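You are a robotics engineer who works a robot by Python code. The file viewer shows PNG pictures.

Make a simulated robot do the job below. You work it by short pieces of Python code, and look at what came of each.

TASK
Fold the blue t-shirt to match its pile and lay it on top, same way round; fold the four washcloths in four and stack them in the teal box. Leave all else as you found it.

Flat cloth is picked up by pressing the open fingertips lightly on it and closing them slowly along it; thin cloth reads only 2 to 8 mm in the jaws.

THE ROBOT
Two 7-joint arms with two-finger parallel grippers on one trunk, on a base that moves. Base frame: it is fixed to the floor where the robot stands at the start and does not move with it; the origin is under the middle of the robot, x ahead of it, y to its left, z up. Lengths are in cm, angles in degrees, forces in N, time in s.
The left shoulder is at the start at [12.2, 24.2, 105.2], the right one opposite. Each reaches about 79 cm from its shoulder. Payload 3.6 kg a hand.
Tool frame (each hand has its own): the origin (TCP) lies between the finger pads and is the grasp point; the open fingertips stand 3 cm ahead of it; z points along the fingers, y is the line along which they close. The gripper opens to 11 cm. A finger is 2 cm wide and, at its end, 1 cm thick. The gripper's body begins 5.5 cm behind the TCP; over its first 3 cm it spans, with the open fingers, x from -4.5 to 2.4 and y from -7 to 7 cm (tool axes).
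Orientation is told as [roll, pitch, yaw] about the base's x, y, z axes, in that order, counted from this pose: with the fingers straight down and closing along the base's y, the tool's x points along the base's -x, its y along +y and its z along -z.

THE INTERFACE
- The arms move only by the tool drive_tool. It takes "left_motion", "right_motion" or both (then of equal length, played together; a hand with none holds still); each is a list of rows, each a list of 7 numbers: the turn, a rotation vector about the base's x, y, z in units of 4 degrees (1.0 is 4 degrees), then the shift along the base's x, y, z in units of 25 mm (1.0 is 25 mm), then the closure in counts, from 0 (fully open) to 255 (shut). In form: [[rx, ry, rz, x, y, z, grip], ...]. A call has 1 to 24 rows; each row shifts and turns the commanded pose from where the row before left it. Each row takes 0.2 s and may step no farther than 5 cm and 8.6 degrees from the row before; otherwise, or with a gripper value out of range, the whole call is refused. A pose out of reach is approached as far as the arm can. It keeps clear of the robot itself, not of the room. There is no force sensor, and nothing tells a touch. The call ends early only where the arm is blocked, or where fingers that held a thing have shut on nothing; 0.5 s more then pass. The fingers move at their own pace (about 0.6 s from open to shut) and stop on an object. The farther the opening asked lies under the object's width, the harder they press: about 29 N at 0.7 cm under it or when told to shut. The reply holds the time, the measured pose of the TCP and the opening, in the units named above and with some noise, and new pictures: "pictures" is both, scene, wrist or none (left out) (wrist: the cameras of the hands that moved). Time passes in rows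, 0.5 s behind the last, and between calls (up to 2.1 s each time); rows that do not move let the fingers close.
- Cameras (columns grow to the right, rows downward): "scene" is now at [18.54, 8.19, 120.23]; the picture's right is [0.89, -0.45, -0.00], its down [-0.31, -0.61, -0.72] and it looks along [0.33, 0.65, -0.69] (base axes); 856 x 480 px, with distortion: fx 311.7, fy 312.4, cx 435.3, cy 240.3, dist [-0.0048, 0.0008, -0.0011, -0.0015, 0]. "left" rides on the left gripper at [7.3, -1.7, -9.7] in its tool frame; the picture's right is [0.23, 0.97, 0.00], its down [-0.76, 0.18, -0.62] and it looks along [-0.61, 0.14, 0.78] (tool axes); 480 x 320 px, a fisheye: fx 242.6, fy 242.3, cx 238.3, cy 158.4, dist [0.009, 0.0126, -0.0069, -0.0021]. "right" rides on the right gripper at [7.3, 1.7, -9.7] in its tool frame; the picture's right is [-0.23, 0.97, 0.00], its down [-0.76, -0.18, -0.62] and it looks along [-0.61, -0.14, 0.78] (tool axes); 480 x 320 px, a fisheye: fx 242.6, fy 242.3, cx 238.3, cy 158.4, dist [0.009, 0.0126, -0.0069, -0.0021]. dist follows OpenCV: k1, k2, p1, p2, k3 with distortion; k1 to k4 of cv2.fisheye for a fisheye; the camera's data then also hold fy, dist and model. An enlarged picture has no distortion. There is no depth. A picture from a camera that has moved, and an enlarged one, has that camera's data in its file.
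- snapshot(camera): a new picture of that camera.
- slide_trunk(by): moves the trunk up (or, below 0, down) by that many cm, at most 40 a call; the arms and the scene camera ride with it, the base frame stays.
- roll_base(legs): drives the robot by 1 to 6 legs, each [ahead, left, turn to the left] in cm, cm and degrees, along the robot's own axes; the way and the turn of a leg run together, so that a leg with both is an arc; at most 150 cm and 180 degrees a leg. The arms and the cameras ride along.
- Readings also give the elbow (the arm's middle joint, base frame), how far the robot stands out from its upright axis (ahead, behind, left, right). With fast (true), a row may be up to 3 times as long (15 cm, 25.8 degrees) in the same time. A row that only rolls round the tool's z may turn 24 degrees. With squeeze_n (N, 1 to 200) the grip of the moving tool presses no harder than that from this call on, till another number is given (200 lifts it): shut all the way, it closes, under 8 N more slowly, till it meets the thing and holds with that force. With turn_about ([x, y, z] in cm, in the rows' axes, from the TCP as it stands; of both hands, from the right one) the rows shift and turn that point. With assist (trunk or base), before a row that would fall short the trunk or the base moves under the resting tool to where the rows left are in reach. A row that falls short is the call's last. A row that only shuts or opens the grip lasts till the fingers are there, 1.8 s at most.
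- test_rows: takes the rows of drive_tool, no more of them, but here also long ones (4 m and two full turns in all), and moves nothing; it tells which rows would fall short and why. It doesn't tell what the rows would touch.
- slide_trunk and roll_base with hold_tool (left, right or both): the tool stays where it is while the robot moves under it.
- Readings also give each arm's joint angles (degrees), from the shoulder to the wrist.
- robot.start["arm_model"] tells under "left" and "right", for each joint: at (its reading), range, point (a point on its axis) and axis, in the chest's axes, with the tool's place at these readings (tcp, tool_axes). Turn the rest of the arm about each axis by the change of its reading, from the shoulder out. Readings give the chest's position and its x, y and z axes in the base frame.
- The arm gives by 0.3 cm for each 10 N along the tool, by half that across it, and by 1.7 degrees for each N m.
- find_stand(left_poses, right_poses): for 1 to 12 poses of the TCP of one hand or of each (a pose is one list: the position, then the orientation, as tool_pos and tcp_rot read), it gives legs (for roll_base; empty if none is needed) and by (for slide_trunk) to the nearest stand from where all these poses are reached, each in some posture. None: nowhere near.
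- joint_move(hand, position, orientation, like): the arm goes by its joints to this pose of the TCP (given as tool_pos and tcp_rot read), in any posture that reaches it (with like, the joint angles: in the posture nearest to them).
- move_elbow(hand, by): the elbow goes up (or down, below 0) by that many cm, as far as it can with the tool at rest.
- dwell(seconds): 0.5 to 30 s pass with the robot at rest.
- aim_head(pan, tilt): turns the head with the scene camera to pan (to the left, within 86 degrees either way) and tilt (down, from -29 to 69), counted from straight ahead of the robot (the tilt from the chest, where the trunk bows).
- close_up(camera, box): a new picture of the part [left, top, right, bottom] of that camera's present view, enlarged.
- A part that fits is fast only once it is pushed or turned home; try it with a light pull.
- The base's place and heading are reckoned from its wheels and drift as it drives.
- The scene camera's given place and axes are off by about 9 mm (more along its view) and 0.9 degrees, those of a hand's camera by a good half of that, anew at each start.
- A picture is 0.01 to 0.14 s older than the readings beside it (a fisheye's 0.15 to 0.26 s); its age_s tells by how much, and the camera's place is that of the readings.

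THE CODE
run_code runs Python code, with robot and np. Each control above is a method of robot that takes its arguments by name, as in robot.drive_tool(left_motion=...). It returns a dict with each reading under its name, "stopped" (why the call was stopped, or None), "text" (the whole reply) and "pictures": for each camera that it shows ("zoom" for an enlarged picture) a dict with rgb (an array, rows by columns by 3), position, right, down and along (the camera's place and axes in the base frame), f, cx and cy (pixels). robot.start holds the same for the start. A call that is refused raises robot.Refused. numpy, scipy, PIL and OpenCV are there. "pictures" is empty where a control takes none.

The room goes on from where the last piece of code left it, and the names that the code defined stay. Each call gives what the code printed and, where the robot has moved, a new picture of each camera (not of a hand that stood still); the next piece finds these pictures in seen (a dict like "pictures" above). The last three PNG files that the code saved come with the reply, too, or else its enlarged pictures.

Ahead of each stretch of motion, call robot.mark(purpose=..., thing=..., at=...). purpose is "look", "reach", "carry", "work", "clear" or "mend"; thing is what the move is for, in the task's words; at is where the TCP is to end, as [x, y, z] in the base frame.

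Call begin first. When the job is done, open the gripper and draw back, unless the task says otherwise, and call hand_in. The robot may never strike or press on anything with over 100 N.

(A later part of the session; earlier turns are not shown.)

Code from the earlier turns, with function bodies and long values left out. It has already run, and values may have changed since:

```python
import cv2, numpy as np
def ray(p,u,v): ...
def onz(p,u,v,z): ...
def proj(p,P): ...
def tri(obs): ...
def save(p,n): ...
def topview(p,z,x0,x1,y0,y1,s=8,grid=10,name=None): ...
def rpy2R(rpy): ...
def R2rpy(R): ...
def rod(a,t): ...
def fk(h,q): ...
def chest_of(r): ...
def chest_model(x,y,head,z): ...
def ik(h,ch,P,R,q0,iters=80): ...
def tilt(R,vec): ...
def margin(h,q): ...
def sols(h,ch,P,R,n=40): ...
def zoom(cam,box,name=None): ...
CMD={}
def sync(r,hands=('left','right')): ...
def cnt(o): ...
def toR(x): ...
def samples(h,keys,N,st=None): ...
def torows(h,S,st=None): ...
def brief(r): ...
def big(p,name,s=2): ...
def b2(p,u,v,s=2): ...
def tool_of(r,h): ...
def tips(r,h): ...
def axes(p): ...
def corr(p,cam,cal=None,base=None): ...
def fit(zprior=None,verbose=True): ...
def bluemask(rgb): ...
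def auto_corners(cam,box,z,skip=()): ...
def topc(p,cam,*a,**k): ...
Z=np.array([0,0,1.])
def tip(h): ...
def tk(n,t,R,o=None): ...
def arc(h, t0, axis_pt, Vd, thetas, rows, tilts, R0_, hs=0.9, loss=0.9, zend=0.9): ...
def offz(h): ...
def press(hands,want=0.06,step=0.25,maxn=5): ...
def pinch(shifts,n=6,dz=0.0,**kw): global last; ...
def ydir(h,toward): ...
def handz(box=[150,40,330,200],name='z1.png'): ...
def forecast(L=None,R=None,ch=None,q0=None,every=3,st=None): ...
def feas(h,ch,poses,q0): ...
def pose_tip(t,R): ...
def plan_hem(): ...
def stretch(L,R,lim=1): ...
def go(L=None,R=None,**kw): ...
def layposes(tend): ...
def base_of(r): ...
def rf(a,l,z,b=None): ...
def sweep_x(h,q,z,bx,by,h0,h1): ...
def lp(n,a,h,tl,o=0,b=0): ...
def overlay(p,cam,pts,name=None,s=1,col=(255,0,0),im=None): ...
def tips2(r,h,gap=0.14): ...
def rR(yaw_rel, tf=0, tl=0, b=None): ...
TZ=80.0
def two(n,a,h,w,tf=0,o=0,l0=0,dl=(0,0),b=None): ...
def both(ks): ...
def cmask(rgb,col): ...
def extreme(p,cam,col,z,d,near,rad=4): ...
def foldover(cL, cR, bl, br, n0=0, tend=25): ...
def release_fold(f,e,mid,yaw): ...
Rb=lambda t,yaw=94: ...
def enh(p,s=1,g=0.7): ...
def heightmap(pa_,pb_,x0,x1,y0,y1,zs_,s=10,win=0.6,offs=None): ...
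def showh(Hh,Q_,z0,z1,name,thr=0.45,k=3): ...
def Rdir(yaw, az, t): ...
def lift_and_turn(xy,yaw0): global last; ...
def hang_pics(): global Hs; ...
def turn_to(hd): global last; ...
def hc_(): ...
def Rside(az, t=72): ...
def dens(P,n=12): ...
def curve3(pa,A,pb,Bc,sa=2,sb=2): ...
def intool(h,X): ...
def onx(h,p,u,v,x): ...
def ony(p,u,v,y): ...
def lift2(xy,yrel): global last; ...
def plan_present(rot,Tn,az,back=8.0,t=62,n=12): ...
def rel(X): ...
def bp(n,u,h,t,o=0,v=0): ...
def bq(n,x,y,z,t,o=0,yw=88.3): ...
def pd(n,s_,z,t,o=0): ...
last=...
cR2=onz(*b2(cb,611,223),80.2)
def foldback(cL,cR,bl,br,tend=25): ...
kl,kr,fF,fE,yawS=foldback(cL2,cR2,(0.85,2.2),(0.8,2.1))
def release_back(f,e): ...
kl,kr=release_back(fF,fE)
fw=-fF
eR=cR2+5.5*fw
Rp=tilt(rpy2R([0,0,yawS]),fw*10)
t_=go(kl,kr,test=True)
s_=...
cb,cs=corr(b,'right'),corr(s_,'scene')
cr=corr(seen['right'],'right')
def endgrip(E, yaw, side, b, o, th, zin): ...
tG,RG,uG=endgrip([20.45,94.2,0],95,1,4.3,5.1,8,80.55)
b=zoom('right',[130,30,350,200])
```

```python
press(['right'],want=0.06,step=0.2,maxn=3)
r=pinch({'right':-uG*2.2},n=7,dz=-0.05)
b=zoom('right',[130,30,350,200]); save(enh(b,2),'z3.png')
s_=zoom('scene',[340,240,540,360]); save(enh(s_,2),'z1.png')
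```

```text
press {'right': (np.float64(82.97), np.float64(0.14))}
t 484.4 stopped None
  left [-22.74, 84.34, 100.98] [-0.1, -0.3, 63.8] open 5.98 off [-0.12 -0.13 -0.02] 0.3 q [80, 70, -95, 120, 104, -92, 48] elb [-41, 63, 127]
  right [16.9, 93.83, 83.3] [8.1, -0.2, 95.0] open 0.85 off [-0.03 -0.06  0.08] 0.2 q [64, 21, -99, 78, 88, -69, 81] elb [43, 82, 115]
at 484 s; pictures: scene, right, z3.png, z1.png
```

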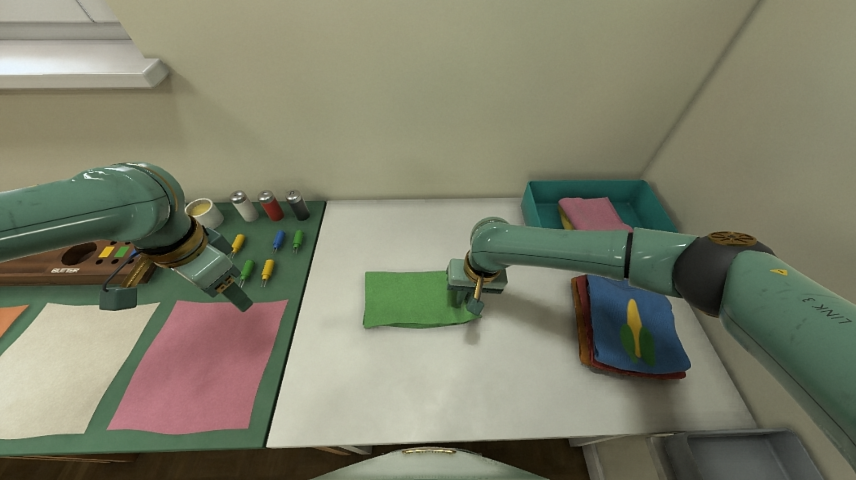

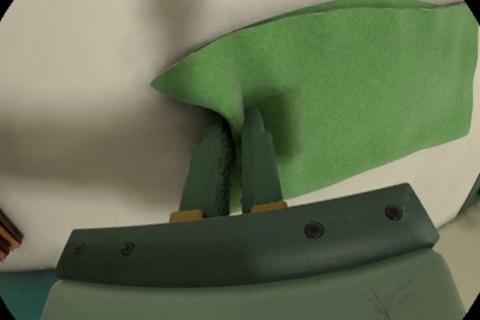

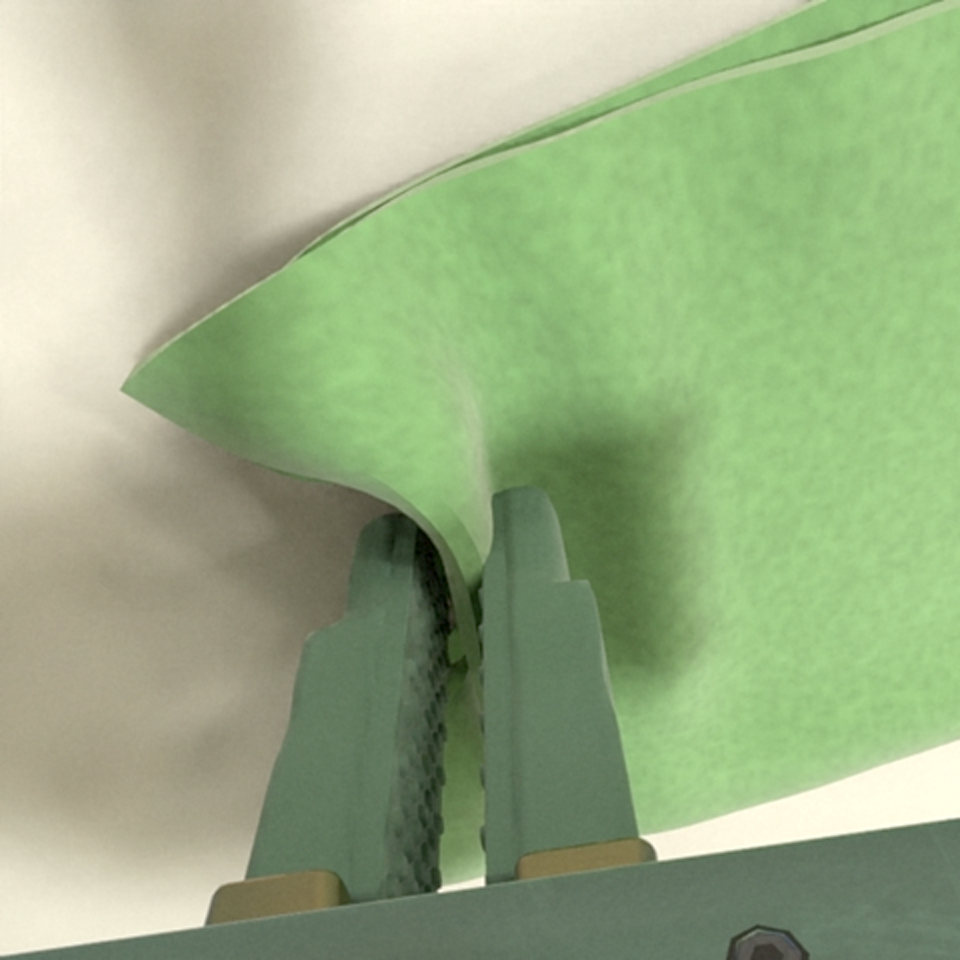

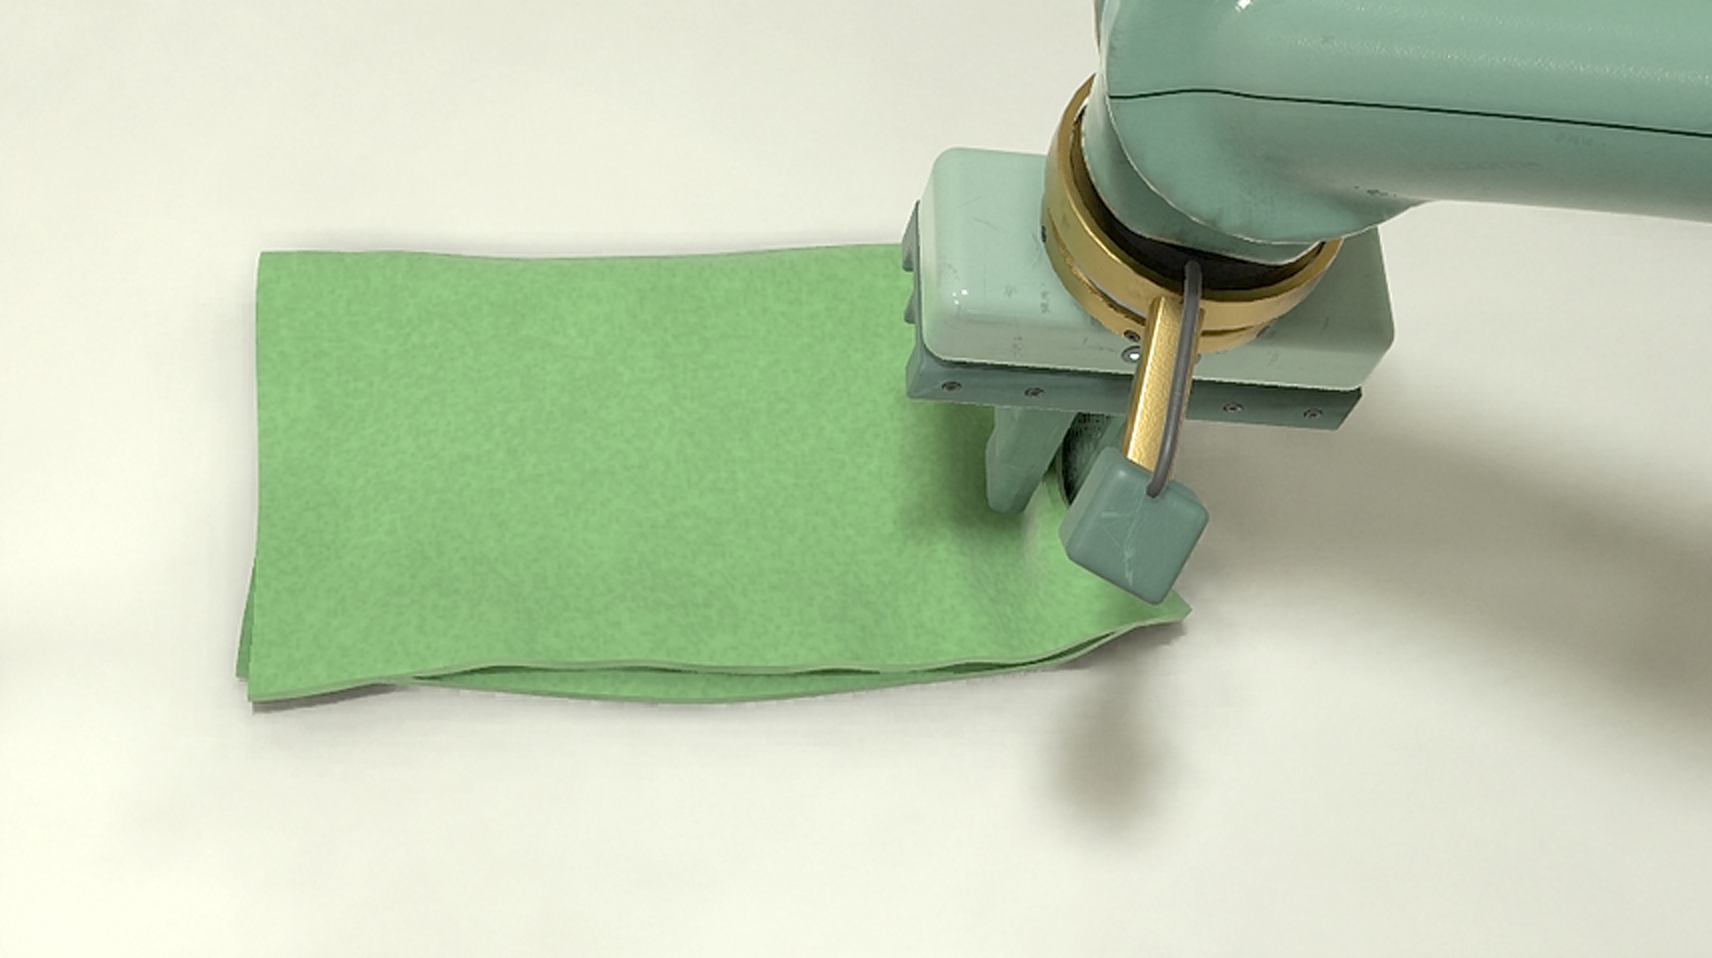

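```python
def Rf2(t,yaw): return tilt(rpy2R([0,0,yaw]),np.array([np.cos(np.radians(yaw)),np.sin(np.radians(yaw)),0])*t)
kr=[tk(3,[15.2,93.75,83.8],Rf2(6,95),0),tk(6,[11.6,93.55,87.8],Rf2(-3,95.5),0),tk(9,[7.0,93.3,89.0],Rf2(-14,96),0)]
robot.mark(purpose='work',thing='green washcloth',at=[-0.5,93,84.5])
r=go(None,kr)
b=zoom('right',[130,0,420,230]); save(enh(b,2),'z3.png')
s_=zoom('scene',[330,230,530,360]); save(enh(s_,2),'z1.png')
a=zoom('left',[20,70,200,230]); save(enh(a,2),'z2.png')
```

```text
t 486.8 stopped None
  left [-22.71, 84.36, 100.98] [-0.1, -0.3, 63.8] open 5.98 off [-0.09 -0.11 -0.02] 0.3 q [80, 70, -95, 120, 104, -92, 48] elb [-41, 63, 127]
  right [6.3, 93.21, 91.93] [-13.9, -0.1, 96.2] open 0.83 off [ 0.02 -0.01  0.02] 0.2 q [76, -7, -106, 63, 107, -101, 104] elb [28, 84, 120]
at 487 s; pictures: scene, right, z3.png, z1.png, z2.png
```

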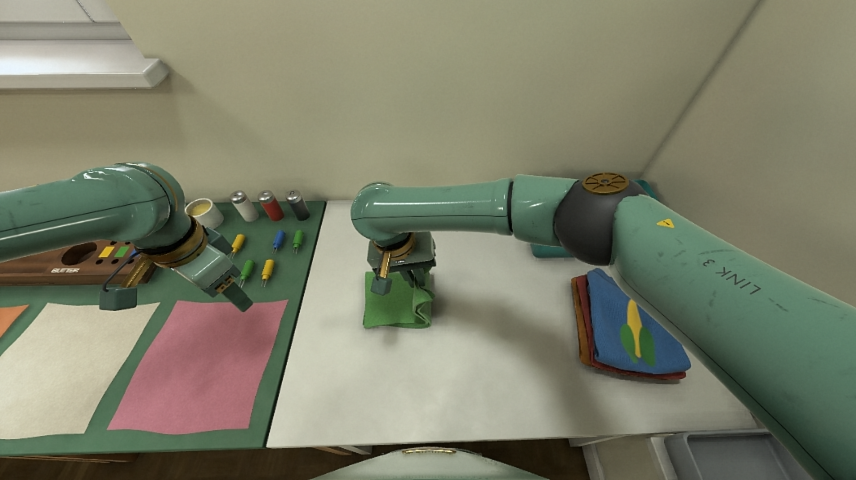

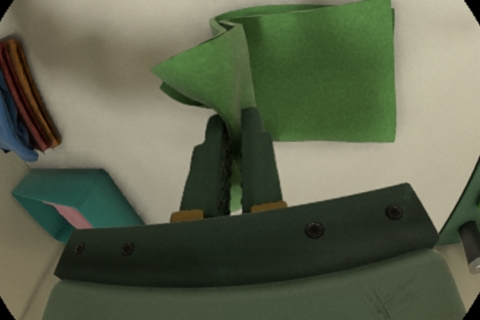

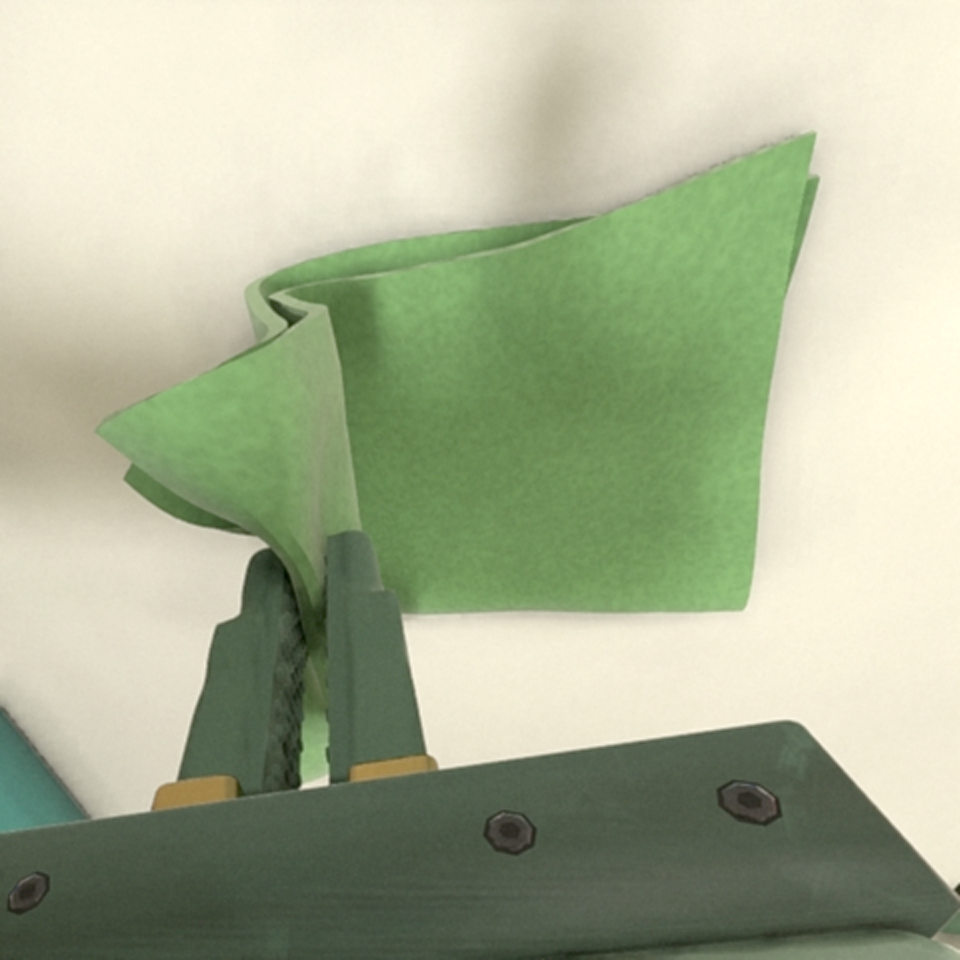

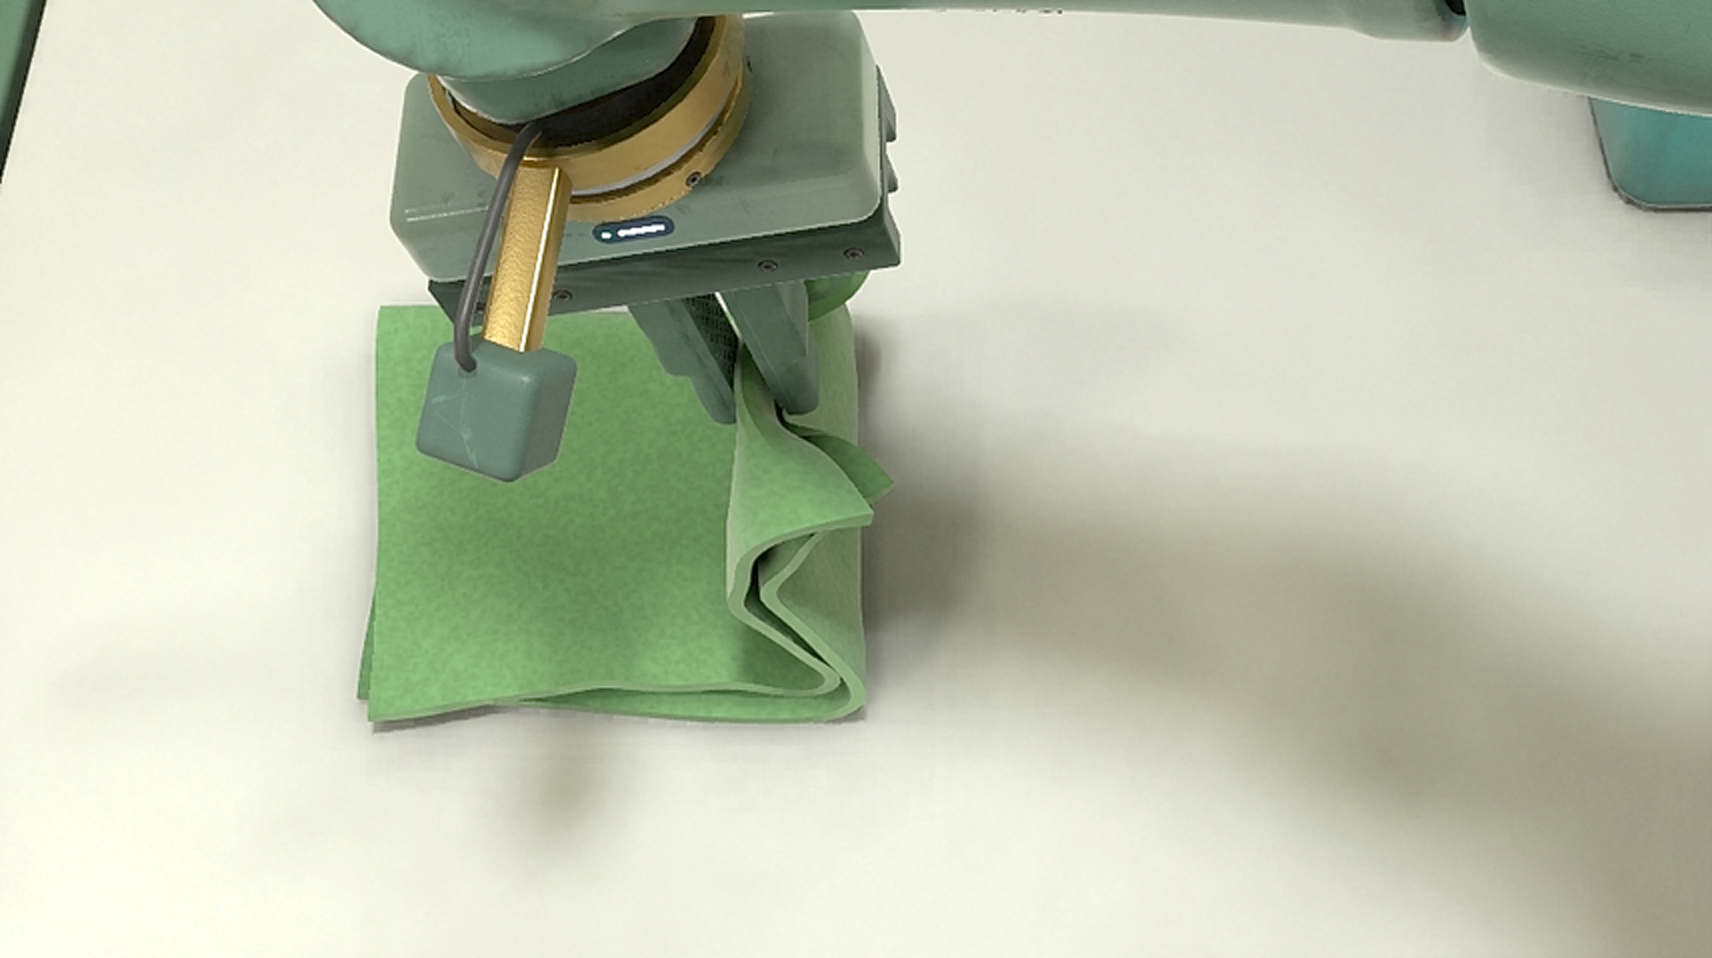

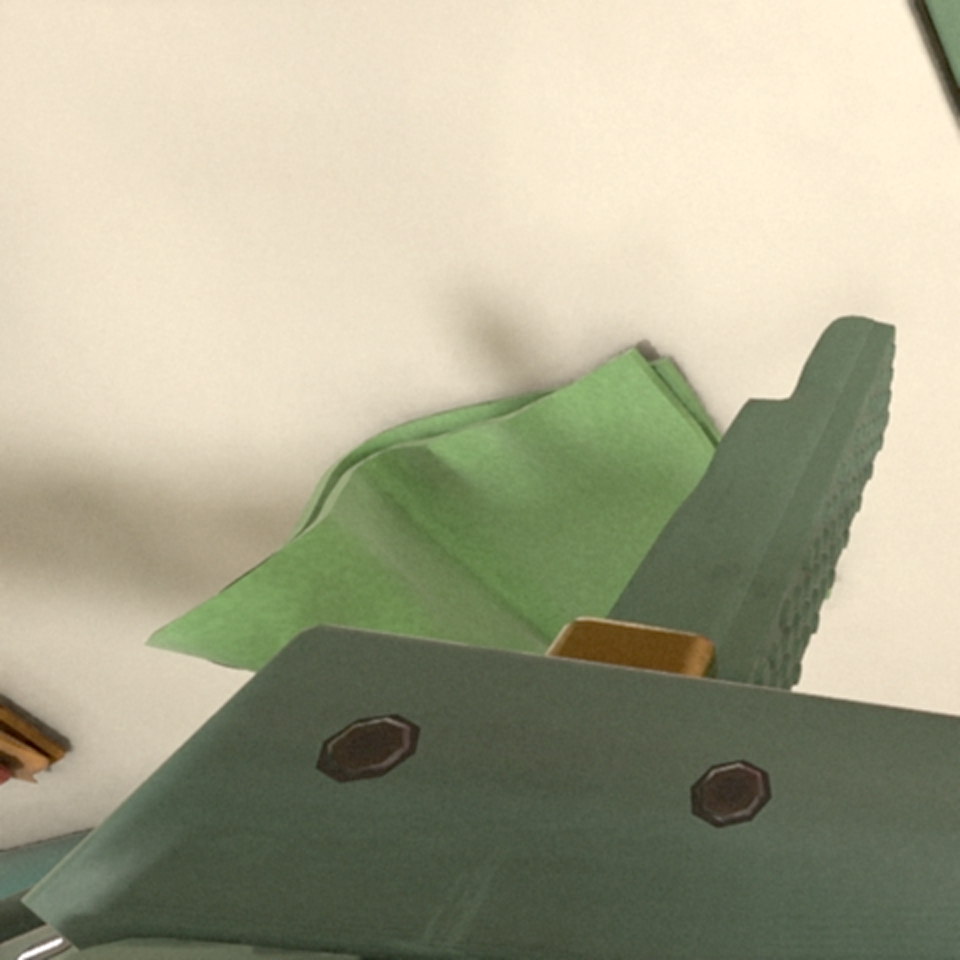

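```python
cb=corr(b,'right')
for nm,uv,z in (('near L top',(815,132),80.5),('near L bot',(818,178),80.2),('far L',(748,607),80.9),('mid L',(775,350),80.6),('mid L2',(762,440),80.7),('fold near',(247,290),81),('corner',(97,431),86.5)):
    print(nm,np.round(onz(*b2(cb,*uv),z),2))
for tt in (-18,-24,-30):
    kr=[tk(3,[3.6,93.1,87.0],Rf2((-14+tt)/2-2,96.5),0),tk(6,[0.6,92.9,84.2],Rf2(tt,97),0),tk(9,[-0.8,92.8,82.1],Rf2(tt,97),0)]
    print(tt); q=forecast(None,kr,every=9)
    t_=go(None,kr,test=True); print(t_['text'][:400])
```

```text
near L top [-3.85 86.58 80.5 ]
near L bot [-4.34 87.5  80.2 ]
far L [ -6.59 100.14  80.9 ]
mid L [-4.59 91.27 80.6 ]
mid L2 [-5.07 93.83 80.7 ]
fold near [10.66 88.24 81.  ]
corner [13.87 90.35 86.5 ]
-18
right 4 [  63  -21  -90   38   89 -109   96] err 0.4 elbow [ 20.  79. 116.]
right 5 [  62  -21  -90   39   87 -106   96] err 1.3 elbow [ 20.  79. 116.]
right 6 [  61  -21  -90   39   85 -104   95] err 1.9 elbow [ 20.  78. 115.]
right 7 [  57  -21  -83   37   76 -105   94] err 2.8 elbow [ 20.  79. 116.]
right 8 [  56  -21  -83   37   74 -103   93] err 3.3 elbow [ 20.  78. 115.]
right 9 [  56  -21  -83   37   74 -103   93] err 3.6 elbow [ 21.  78. 115.]
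right elbow max x 26.2 min z 115.0
right max step 1.7 max turn 1.6
right hand would fall short: row 5, 6, 7, 8 (row 5: joint 2 at its end (1 is at the shoulder); short by 1.2 cm and 0.0 degrees; the last pose is in reach with the trunk moved by -15.0 cm; with assist the robot looks for a place from which the rows are in reach)
right hand would fall short: row 5, 6, 7, 8 (row 5: joint 2 at its end (1 is at the shoulder); short by 1.2 cm and 0.0 degrees; the last pose is in reach with the trunk moved by -15.0 cm; with assist the robot looks for a place from which the rows are in reach)
-24
right 4 [  62  -21  -90   39   88 -112   99] err 1.4 elbow [ 20.  79. 116.]
right 5 [  58  -21  -83   39   80 -114   99] err 2.8 elbow [ 20.  79. 116.]
right 6 [  57  -21  -83   39   77 -113   99] err 3.7 elbow [ 20.  79. 116.]
right 7 [  56  -21  -83   38   75 -110   98] err 4.4 elbow [ 20.  78. 115.]
right 8 [  55  -21  -83   38   74 -108   97] err 4.9 elbow [ 21.  78. 115.]
right 9 [  55  -21  -83   38   73 -108   96] err 5.1 elbow [ 21.  78. 115.]
right elbow max x 25.8 min z 114.8
right max step 1.76 max turn 2.7
right hand would fall short: row 4, 5, 6, 7, 8 (row 4: joint 2 at its end (1 is at the shoulder); short by 1.2 cm and 1.0 degrees; the last pose is in reach with the trunk moved by -20.0 cm; with assist the robot looks for a place from which the rows are in reach)
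right hand would fall short: row 4, 5, 6, 7, 8 (row 4: joint 2 at its end (1 is at the shoulder); short by 1.2 cm and 1.0 degrees; the last pose is in reach with the trunk moved by -20.0 cm; with assist the robot looks for a place from which the rows are in reach)
-30
right 3 [  63  -21  -90   39   90 -116  101] err 1.0 elbow [ 20.  79. 116.]
right 4 [  59  -21  -83   39   81 -120  102] err 2.7 elbow [ 20.  79. 116.]
right 5 [  57  -21  -83   39   79 -119  102] err 4.2 elbow [ 20.  79. 116.]
right 6 [  56  -21  -83   39   76 -118  102] err 5.4 elbow [ 20.  78. 115.]
right 7 [  55  -21  -83   39   74 -116  101] err 6.0 elbow [ 21.  78. 115.]
right 8 [  54  -21  -83   39   72 -114  100] err 6.5 elbow [ 21.  78. 115.]
right 9 [  54  -21  -83   38   72 -113  100] err 6.8 elbow [ 21.  78. 114.]
right elbow max x 25.5 min z 114.4
right max step 1.83 max turn 3.8
right hand would fall short: row 3, 4, 5, 6, 7, 8 (row 3: joint 2 at its end (1 is at the shoulder); short by 0.6 cm and 1.0 degrees; no clear posture reaches the last pose from here; it does with the base 7.1 cm ahead and 7.1 to the left and the trunk moved by -15.0; with assist the robot looks for a place from which the rows are in reach)
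right hand would fall short: row 3, 4, 5, 6, 7, 8 (row 3: joint 2 at its end (1 is at the shoulder); short by 0.6 cm and 1.0 degrees; no clear posture reaches the last pose from here; it does with the base 7.1 cm ahead and 7.1 to the left and the trunk moved by -15.0; with assist the robot looks for a place from which the rows are in reach)
at 487 s; pictures: scene
```

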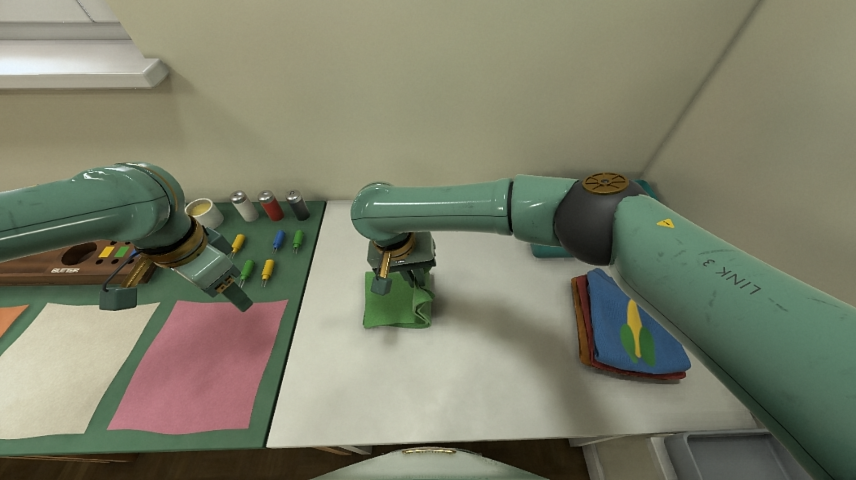

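```python
b0=base_of(last)
for z in (130.3,120.3):
    ch=chest_model(b0[0],b0[1],b0[2],z)
    for tt in (-5,-10,-15,-20):
        for dx,zz in ((-0.8,82.1),(-2.6,83.0)):
            R=Rf2(tt,97); k=tk(1,[dx,92.8,zz],R); qq=np.array(last['right_joint angles'],float)
            for i in range(3): qq,e,el=ik('right',ch,k[1],R,qq)
            print(z,tt,dx,np.round(qq).astype(int),round(e,1))
```

```text
130.3 -5 -0.8 [ 60 -21 -90  33  85 -89  83] 0.3
130.3 -5 -2.6 [ 60 -21 -90  36  85 -89  85] 1.2
130.3 -10 -0.8 [ 59 -21 -90  35  83 -93  87] 1.4
130.3 -10 -2.6 [ 61 -21 -93  38  86 -92  89] 2.3
130.3 -15 -0.8 [  56  -21  -83   36   75 -100   90] 2.7
130.3 -15 -2.6 [  57  -21  -82   38   75 -101   92] 3.8
130.3 -20 -0.8 [  55  -21  -84   37   74 -104   93] 4.0
130.3 -20 -2.6 [  57  -21  -86   38   78 -104   95] 4.9
120.3 -5 -0.8 [  82  -11 -100   66  107  -99  107] 0.0
120.3 -5 -2.6 [  82  -15  -99   62  108 -100  107] 0.0
120.3 -10 -0.8 [  82  -15 -102   61  110 -104  108] 0.0
120.3 -10 -2.6 [  83  -19 -101   55  111 -105  107] 0.0
120.3 -15 -0.8 [  82  -20 -104   54  112 -108  109] 0.0
120.3 -15 -2.6 [  75  -21  -90   52  103 -119  112] 0.6
120.3 -20 -0.8 [  73  -21  -90   52  102 -125  114] 0.7
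120.3 -20 -2.6 [  79  -21  -98   52  109 -118  114] 2.5
at 487 s; pictures: none, as the robot has not moved
```

```python
Rkeep=dict(CMD['right'])
r=robot.slide_trunk(by=-10,hold_tool='right'); last=r; sync(r); CMD['right']['o']=0.0; brief(r); print(r['chest position'],tip('right'))
kr=[tk(3,[3.9,93.1,87.0],Rf2(-14,96.5),0),tk(6,[0.9,92.9,84.2],Rf2(-13,97.5),0),tk(9,[-0.5,92.8,82.0],Rf2(-13,98),0)]
t_=go(None,kr,test=True); print(t_['text'][:400])
if 'short' not in t_['text']:
    r=go(None,kr)
    b=zoom('right',[90,20,350,230]); save(enh(b,2),'z3.png')
    s_=zoom('scene',[300,190,500,340]); save(enh(s_,2),'z1.png')
```

```text
t 489.3 stopped None
  left [-22.73, 84.36, 91.05] [0.1, 0.1, 63.9] open 5.98 off [0. 0. 0.] 0.0 q [66, 73, -76, 125, 104, -100, 53] elb [-42, 63, 115]
  right [6.28, 93.19, 92.02] [-13.9, -0.2, 96.0] open 0.83 off [0. 0. 0.] 0.0 q [94, -2, -104, 81, 121, -109, 118] elb [30, 89, 118]
[11.81, 54.58, 120.38] [ 7.   93.28 89.11]
right max step 1.54 max turn 0.5
every row is in reach
every row is in reach
t 491.6 stopped None
  left [-22.72, 84.41, 91.0] [0.1, 0.2, 63.9] open 5.98 off [ 0.01  0.05 -0.05] 0.1 q [66, 73, -76, 125, 104, -100, 53] elb [-42, 63, 115]
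  right [-1.17, 92.71, 84.91] [-13.4, 0.0, 97.8] open 0.85 off [-0.    0.   -0.01] 0.4 q [82, -19, -105, 55, 112, -104, 106] elb [21, 85, 112]
at 492 s; pictures: scene, right, left, z3.png, z1.png
```

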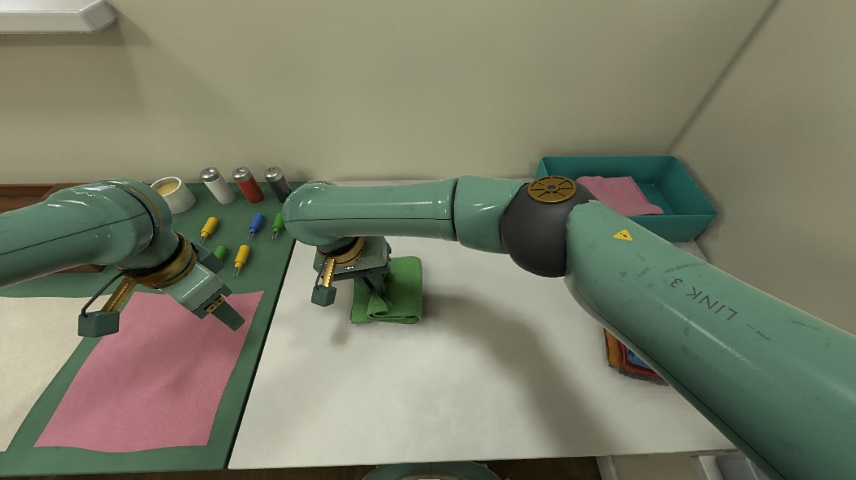

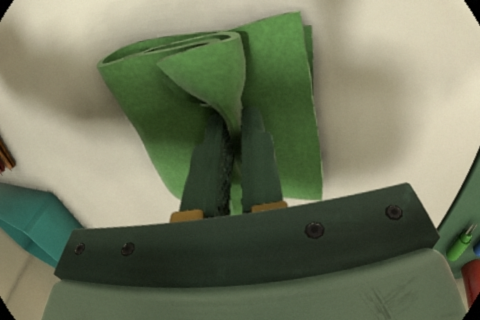

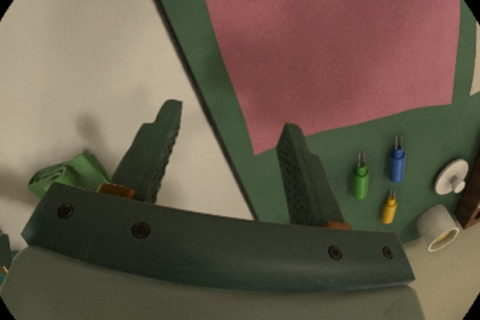

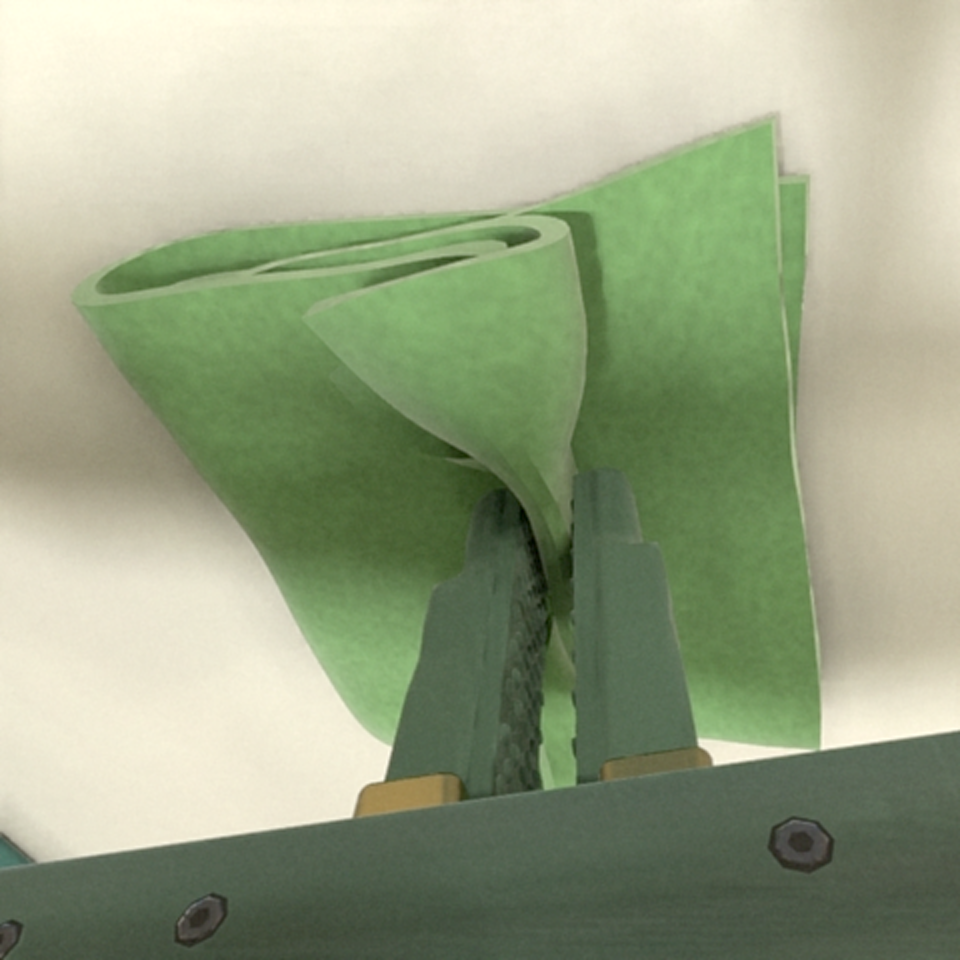

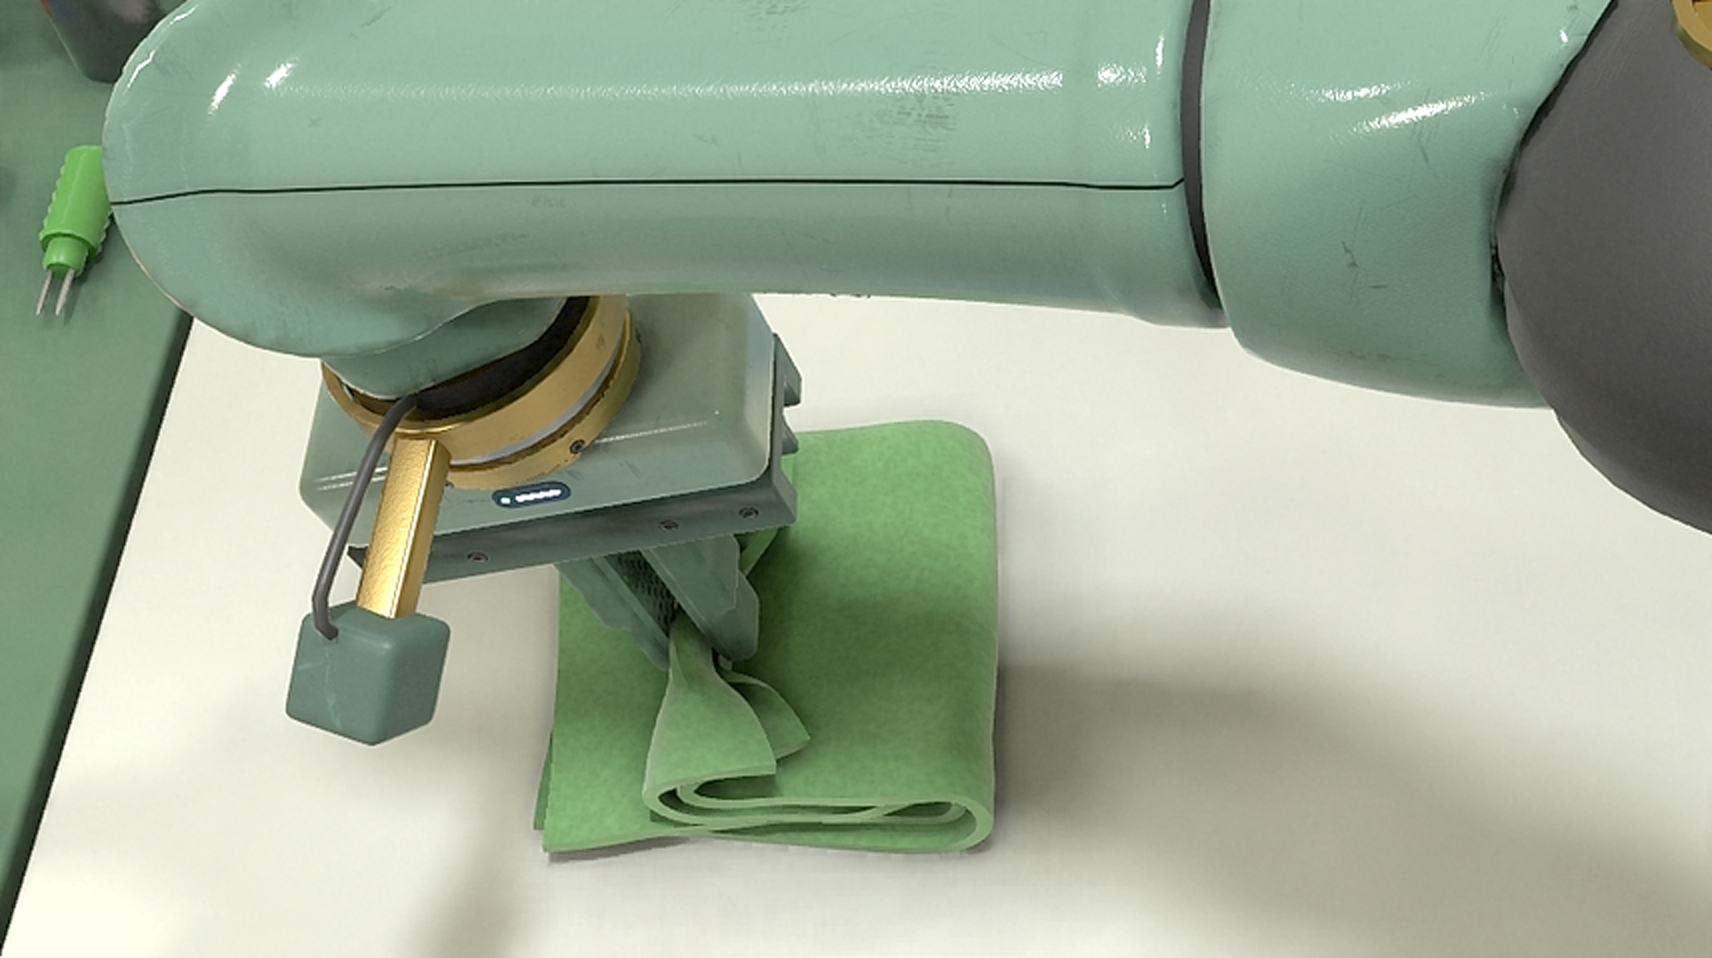

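```python
robot.mark(purpose='clear',thing='green washcloth',at=[-4,92.4,85.5])
kr=[tk(4,[-3.3,92.45,82.3],Rf2(-5,98),5.2)]
t_=go(None,kr,test=True); print(t_['text'][:300])
if 'short' not in t_['text']:
    r=go(None,kr)
    b=zoom('right',[70,20,350,230]); save(enh(b,2),'z3.png')
    s_=zoom('scene',[300,210,480,340]); save(enh(s_,2),'z1.png')
```

```text
right max step 0.84 max turn 2.4
every row is in reach
every row is in reach
t 493.0 stopped None
  left [-22.72, 84.43, 91.01] [0.1, 0.2, 63.9] open 5.98 off [ 0.01  0.07 -0.04] 0.1 q [66, 73, -76, 125, 104, -100, 53] elb [-42, 63, 115]
  right [-3.61, 92.46, 85.26] [-5.3, 0.1, 97.8] open 5.25 off [-0.05  0.05 -0.03] 0.4 q [81, -18, -101, 56, 109, -98, 103] elb [22, 85, 112]
at 493 s; pictures: scene, right, z3.png, z1.png
```

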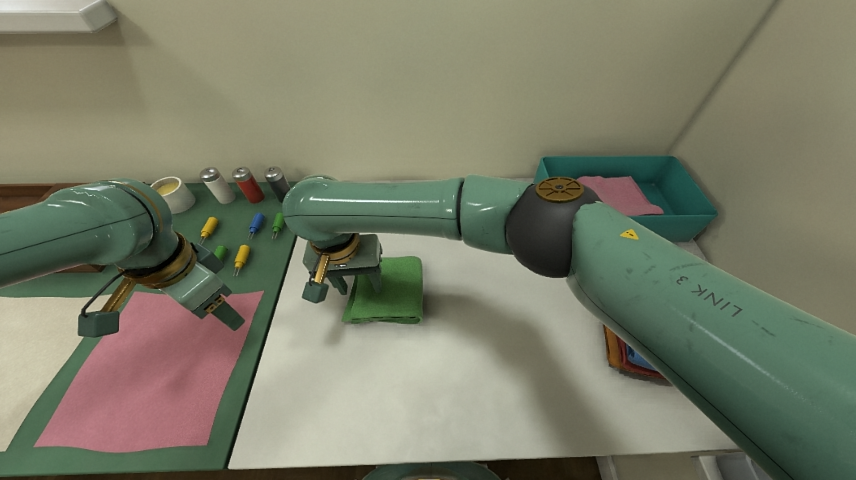

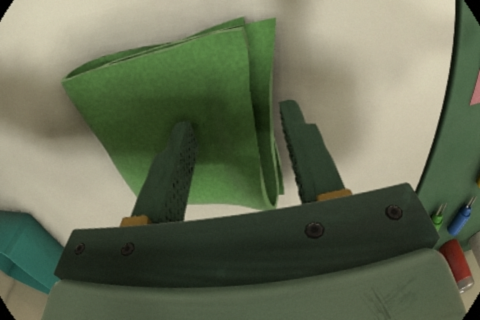

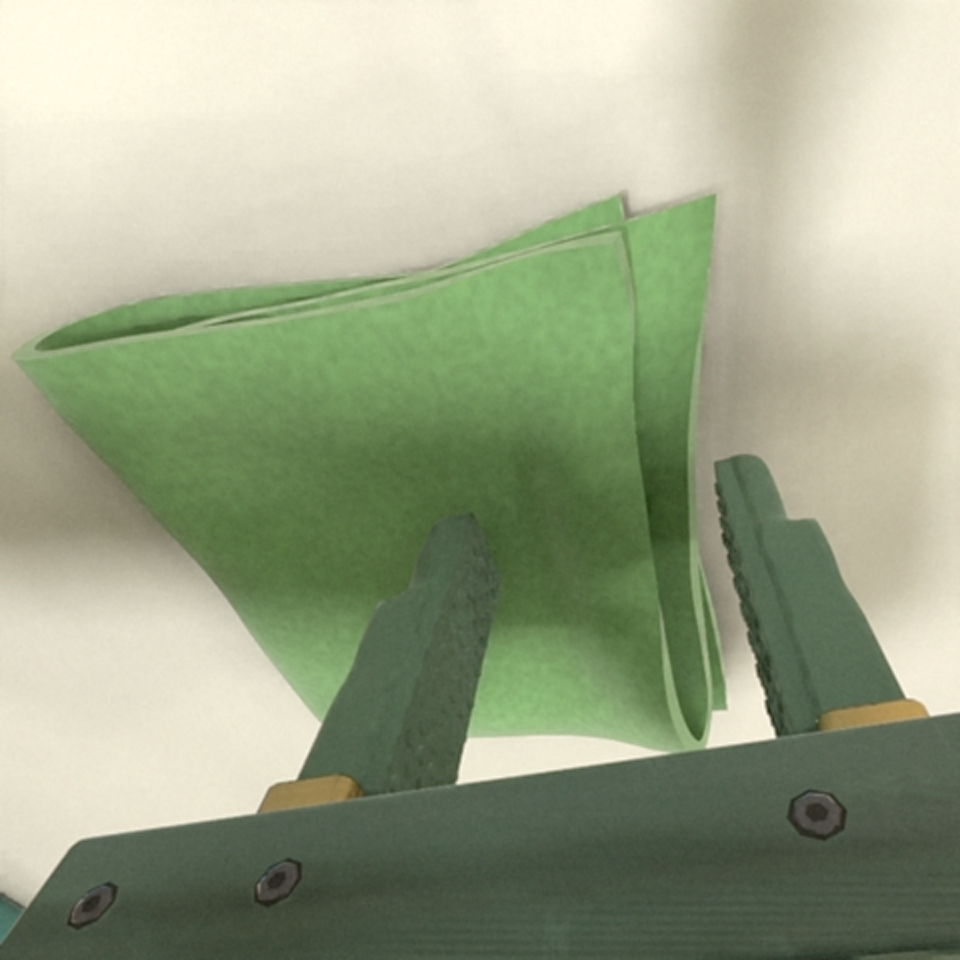

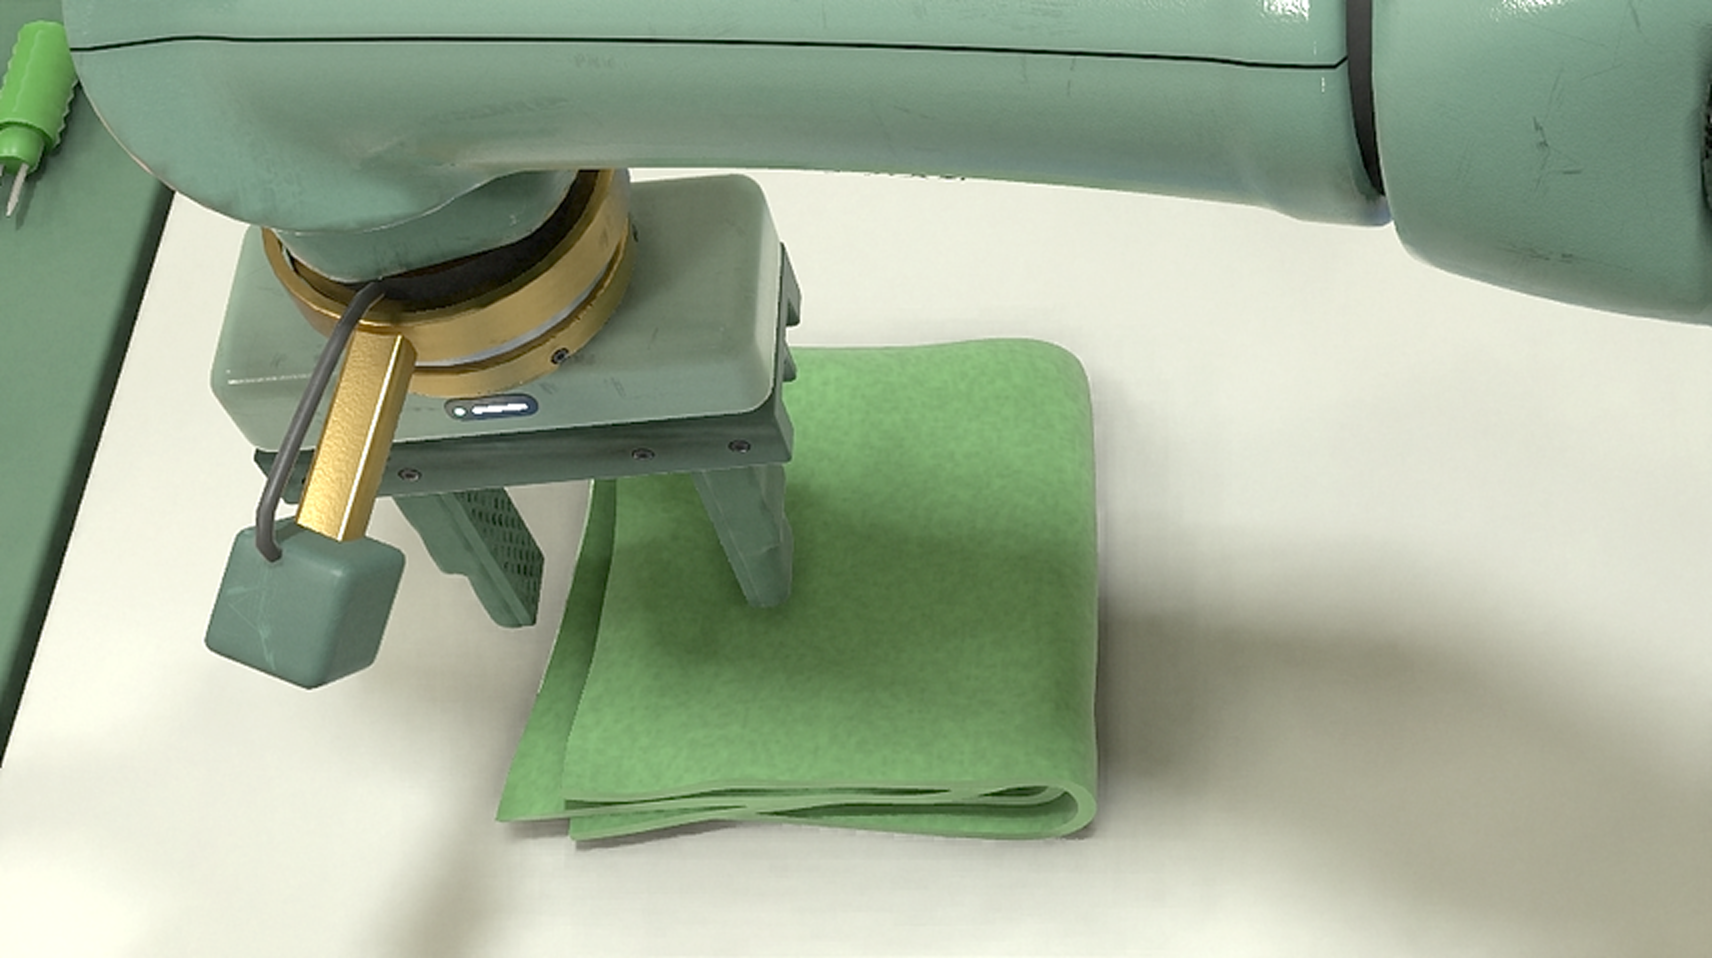

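```python
tH,RH,uH=endgrip([-4.8,92.6,0],98,-1,4.3,6.2,11,81.55)
kr=[tk(3,[-2.8,92.2,87],Rf2(-2,98),5.2),tk(13,rf(33,-6,100),rR(20),3.0)]
kl=[tk(5,tip('left')+np.array([1.5,0.8,0.6]),rR(-24),6.2),tk(16,tH+4.5*Z,RH,6.2)]
q=forecast(kl,kr,every=4)
t_=go(kl,kr,test=True); print(t_['text'][:300])
print('sweep',sweep_x('right',q['right'],120.3,b0[0],b0[1],94,22))
if 'short' not in t_['text']:
    robot.mark(purpose='reach',thing='green washcloth',at=[float(v) for v in tH-3*RH[:,2]])
    r=go(kl,kr)
    a=zoom('left',[90,20,350,230]); save(enh(a,2),'z2.png')
    s_=zoom('scene',[300,210,480,340]); save(enh(s_,2),'z1.png')
```

```text
left 4 [  68   71  -76  125  106 -101   60] err 0.0 elbow [-42.  64. 114.]
left 8 [  69   63  -77  122  106 -101   73] err 0.0 elbow [-40.  68. 113.]
left 12 [ 70  48 -78 114 103 -98  90] err 0.0 elbow [-35.  74. 110.]
left 16 [ 69  40 -79 108 100 -95  98] err 0.0 elbow [-32.  76. 108.]
left elbow max x -31.9 min z 108.4
right 4 [  89  -10  -98   72  114 -100  109] err 0.0 elbow [ 26.  87. 115.]
right 8 [  98    8  -96  104  121 -103  116] err 0.0 elbow [ 35.  90. 120.]
right 12 [ 104   24  -93  126  128 -104  116] err 0.0 elbow [ 43.  88. 123.]
right 16 [ 104   24  -93  127  128 -105  115] err 0.0 elbow [ 44.  88. 124.]
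right elbow max x 44.0 min z 112.0
left max step 2.45 max turn 3.2
right max step 3.41 max turn 1.9
every row is in reach
every row is in reach
sweep 69.27496200978905
t 496.7 stopped None
  left [-4.15, 92.78, 88.3] [-11.0, 0.0, 98.1] open 6.29 off [-0.03  0.08 -0.1 ] 0.1 q [69, 40, -79, 108, 99, -95, 98] elb [-32, 76, 108]
  right [15.53, 83.14, 102.89] [-0.1, 0.1, 114.1] open 3.04 off [-0.03  0.08 -0.11] 0.2 q [104, 24, -93, 127, 128, -105, 115] elb [44, 88, 123]
at 497 s; pictures: scene, right, left, z2.png, z1.png
```

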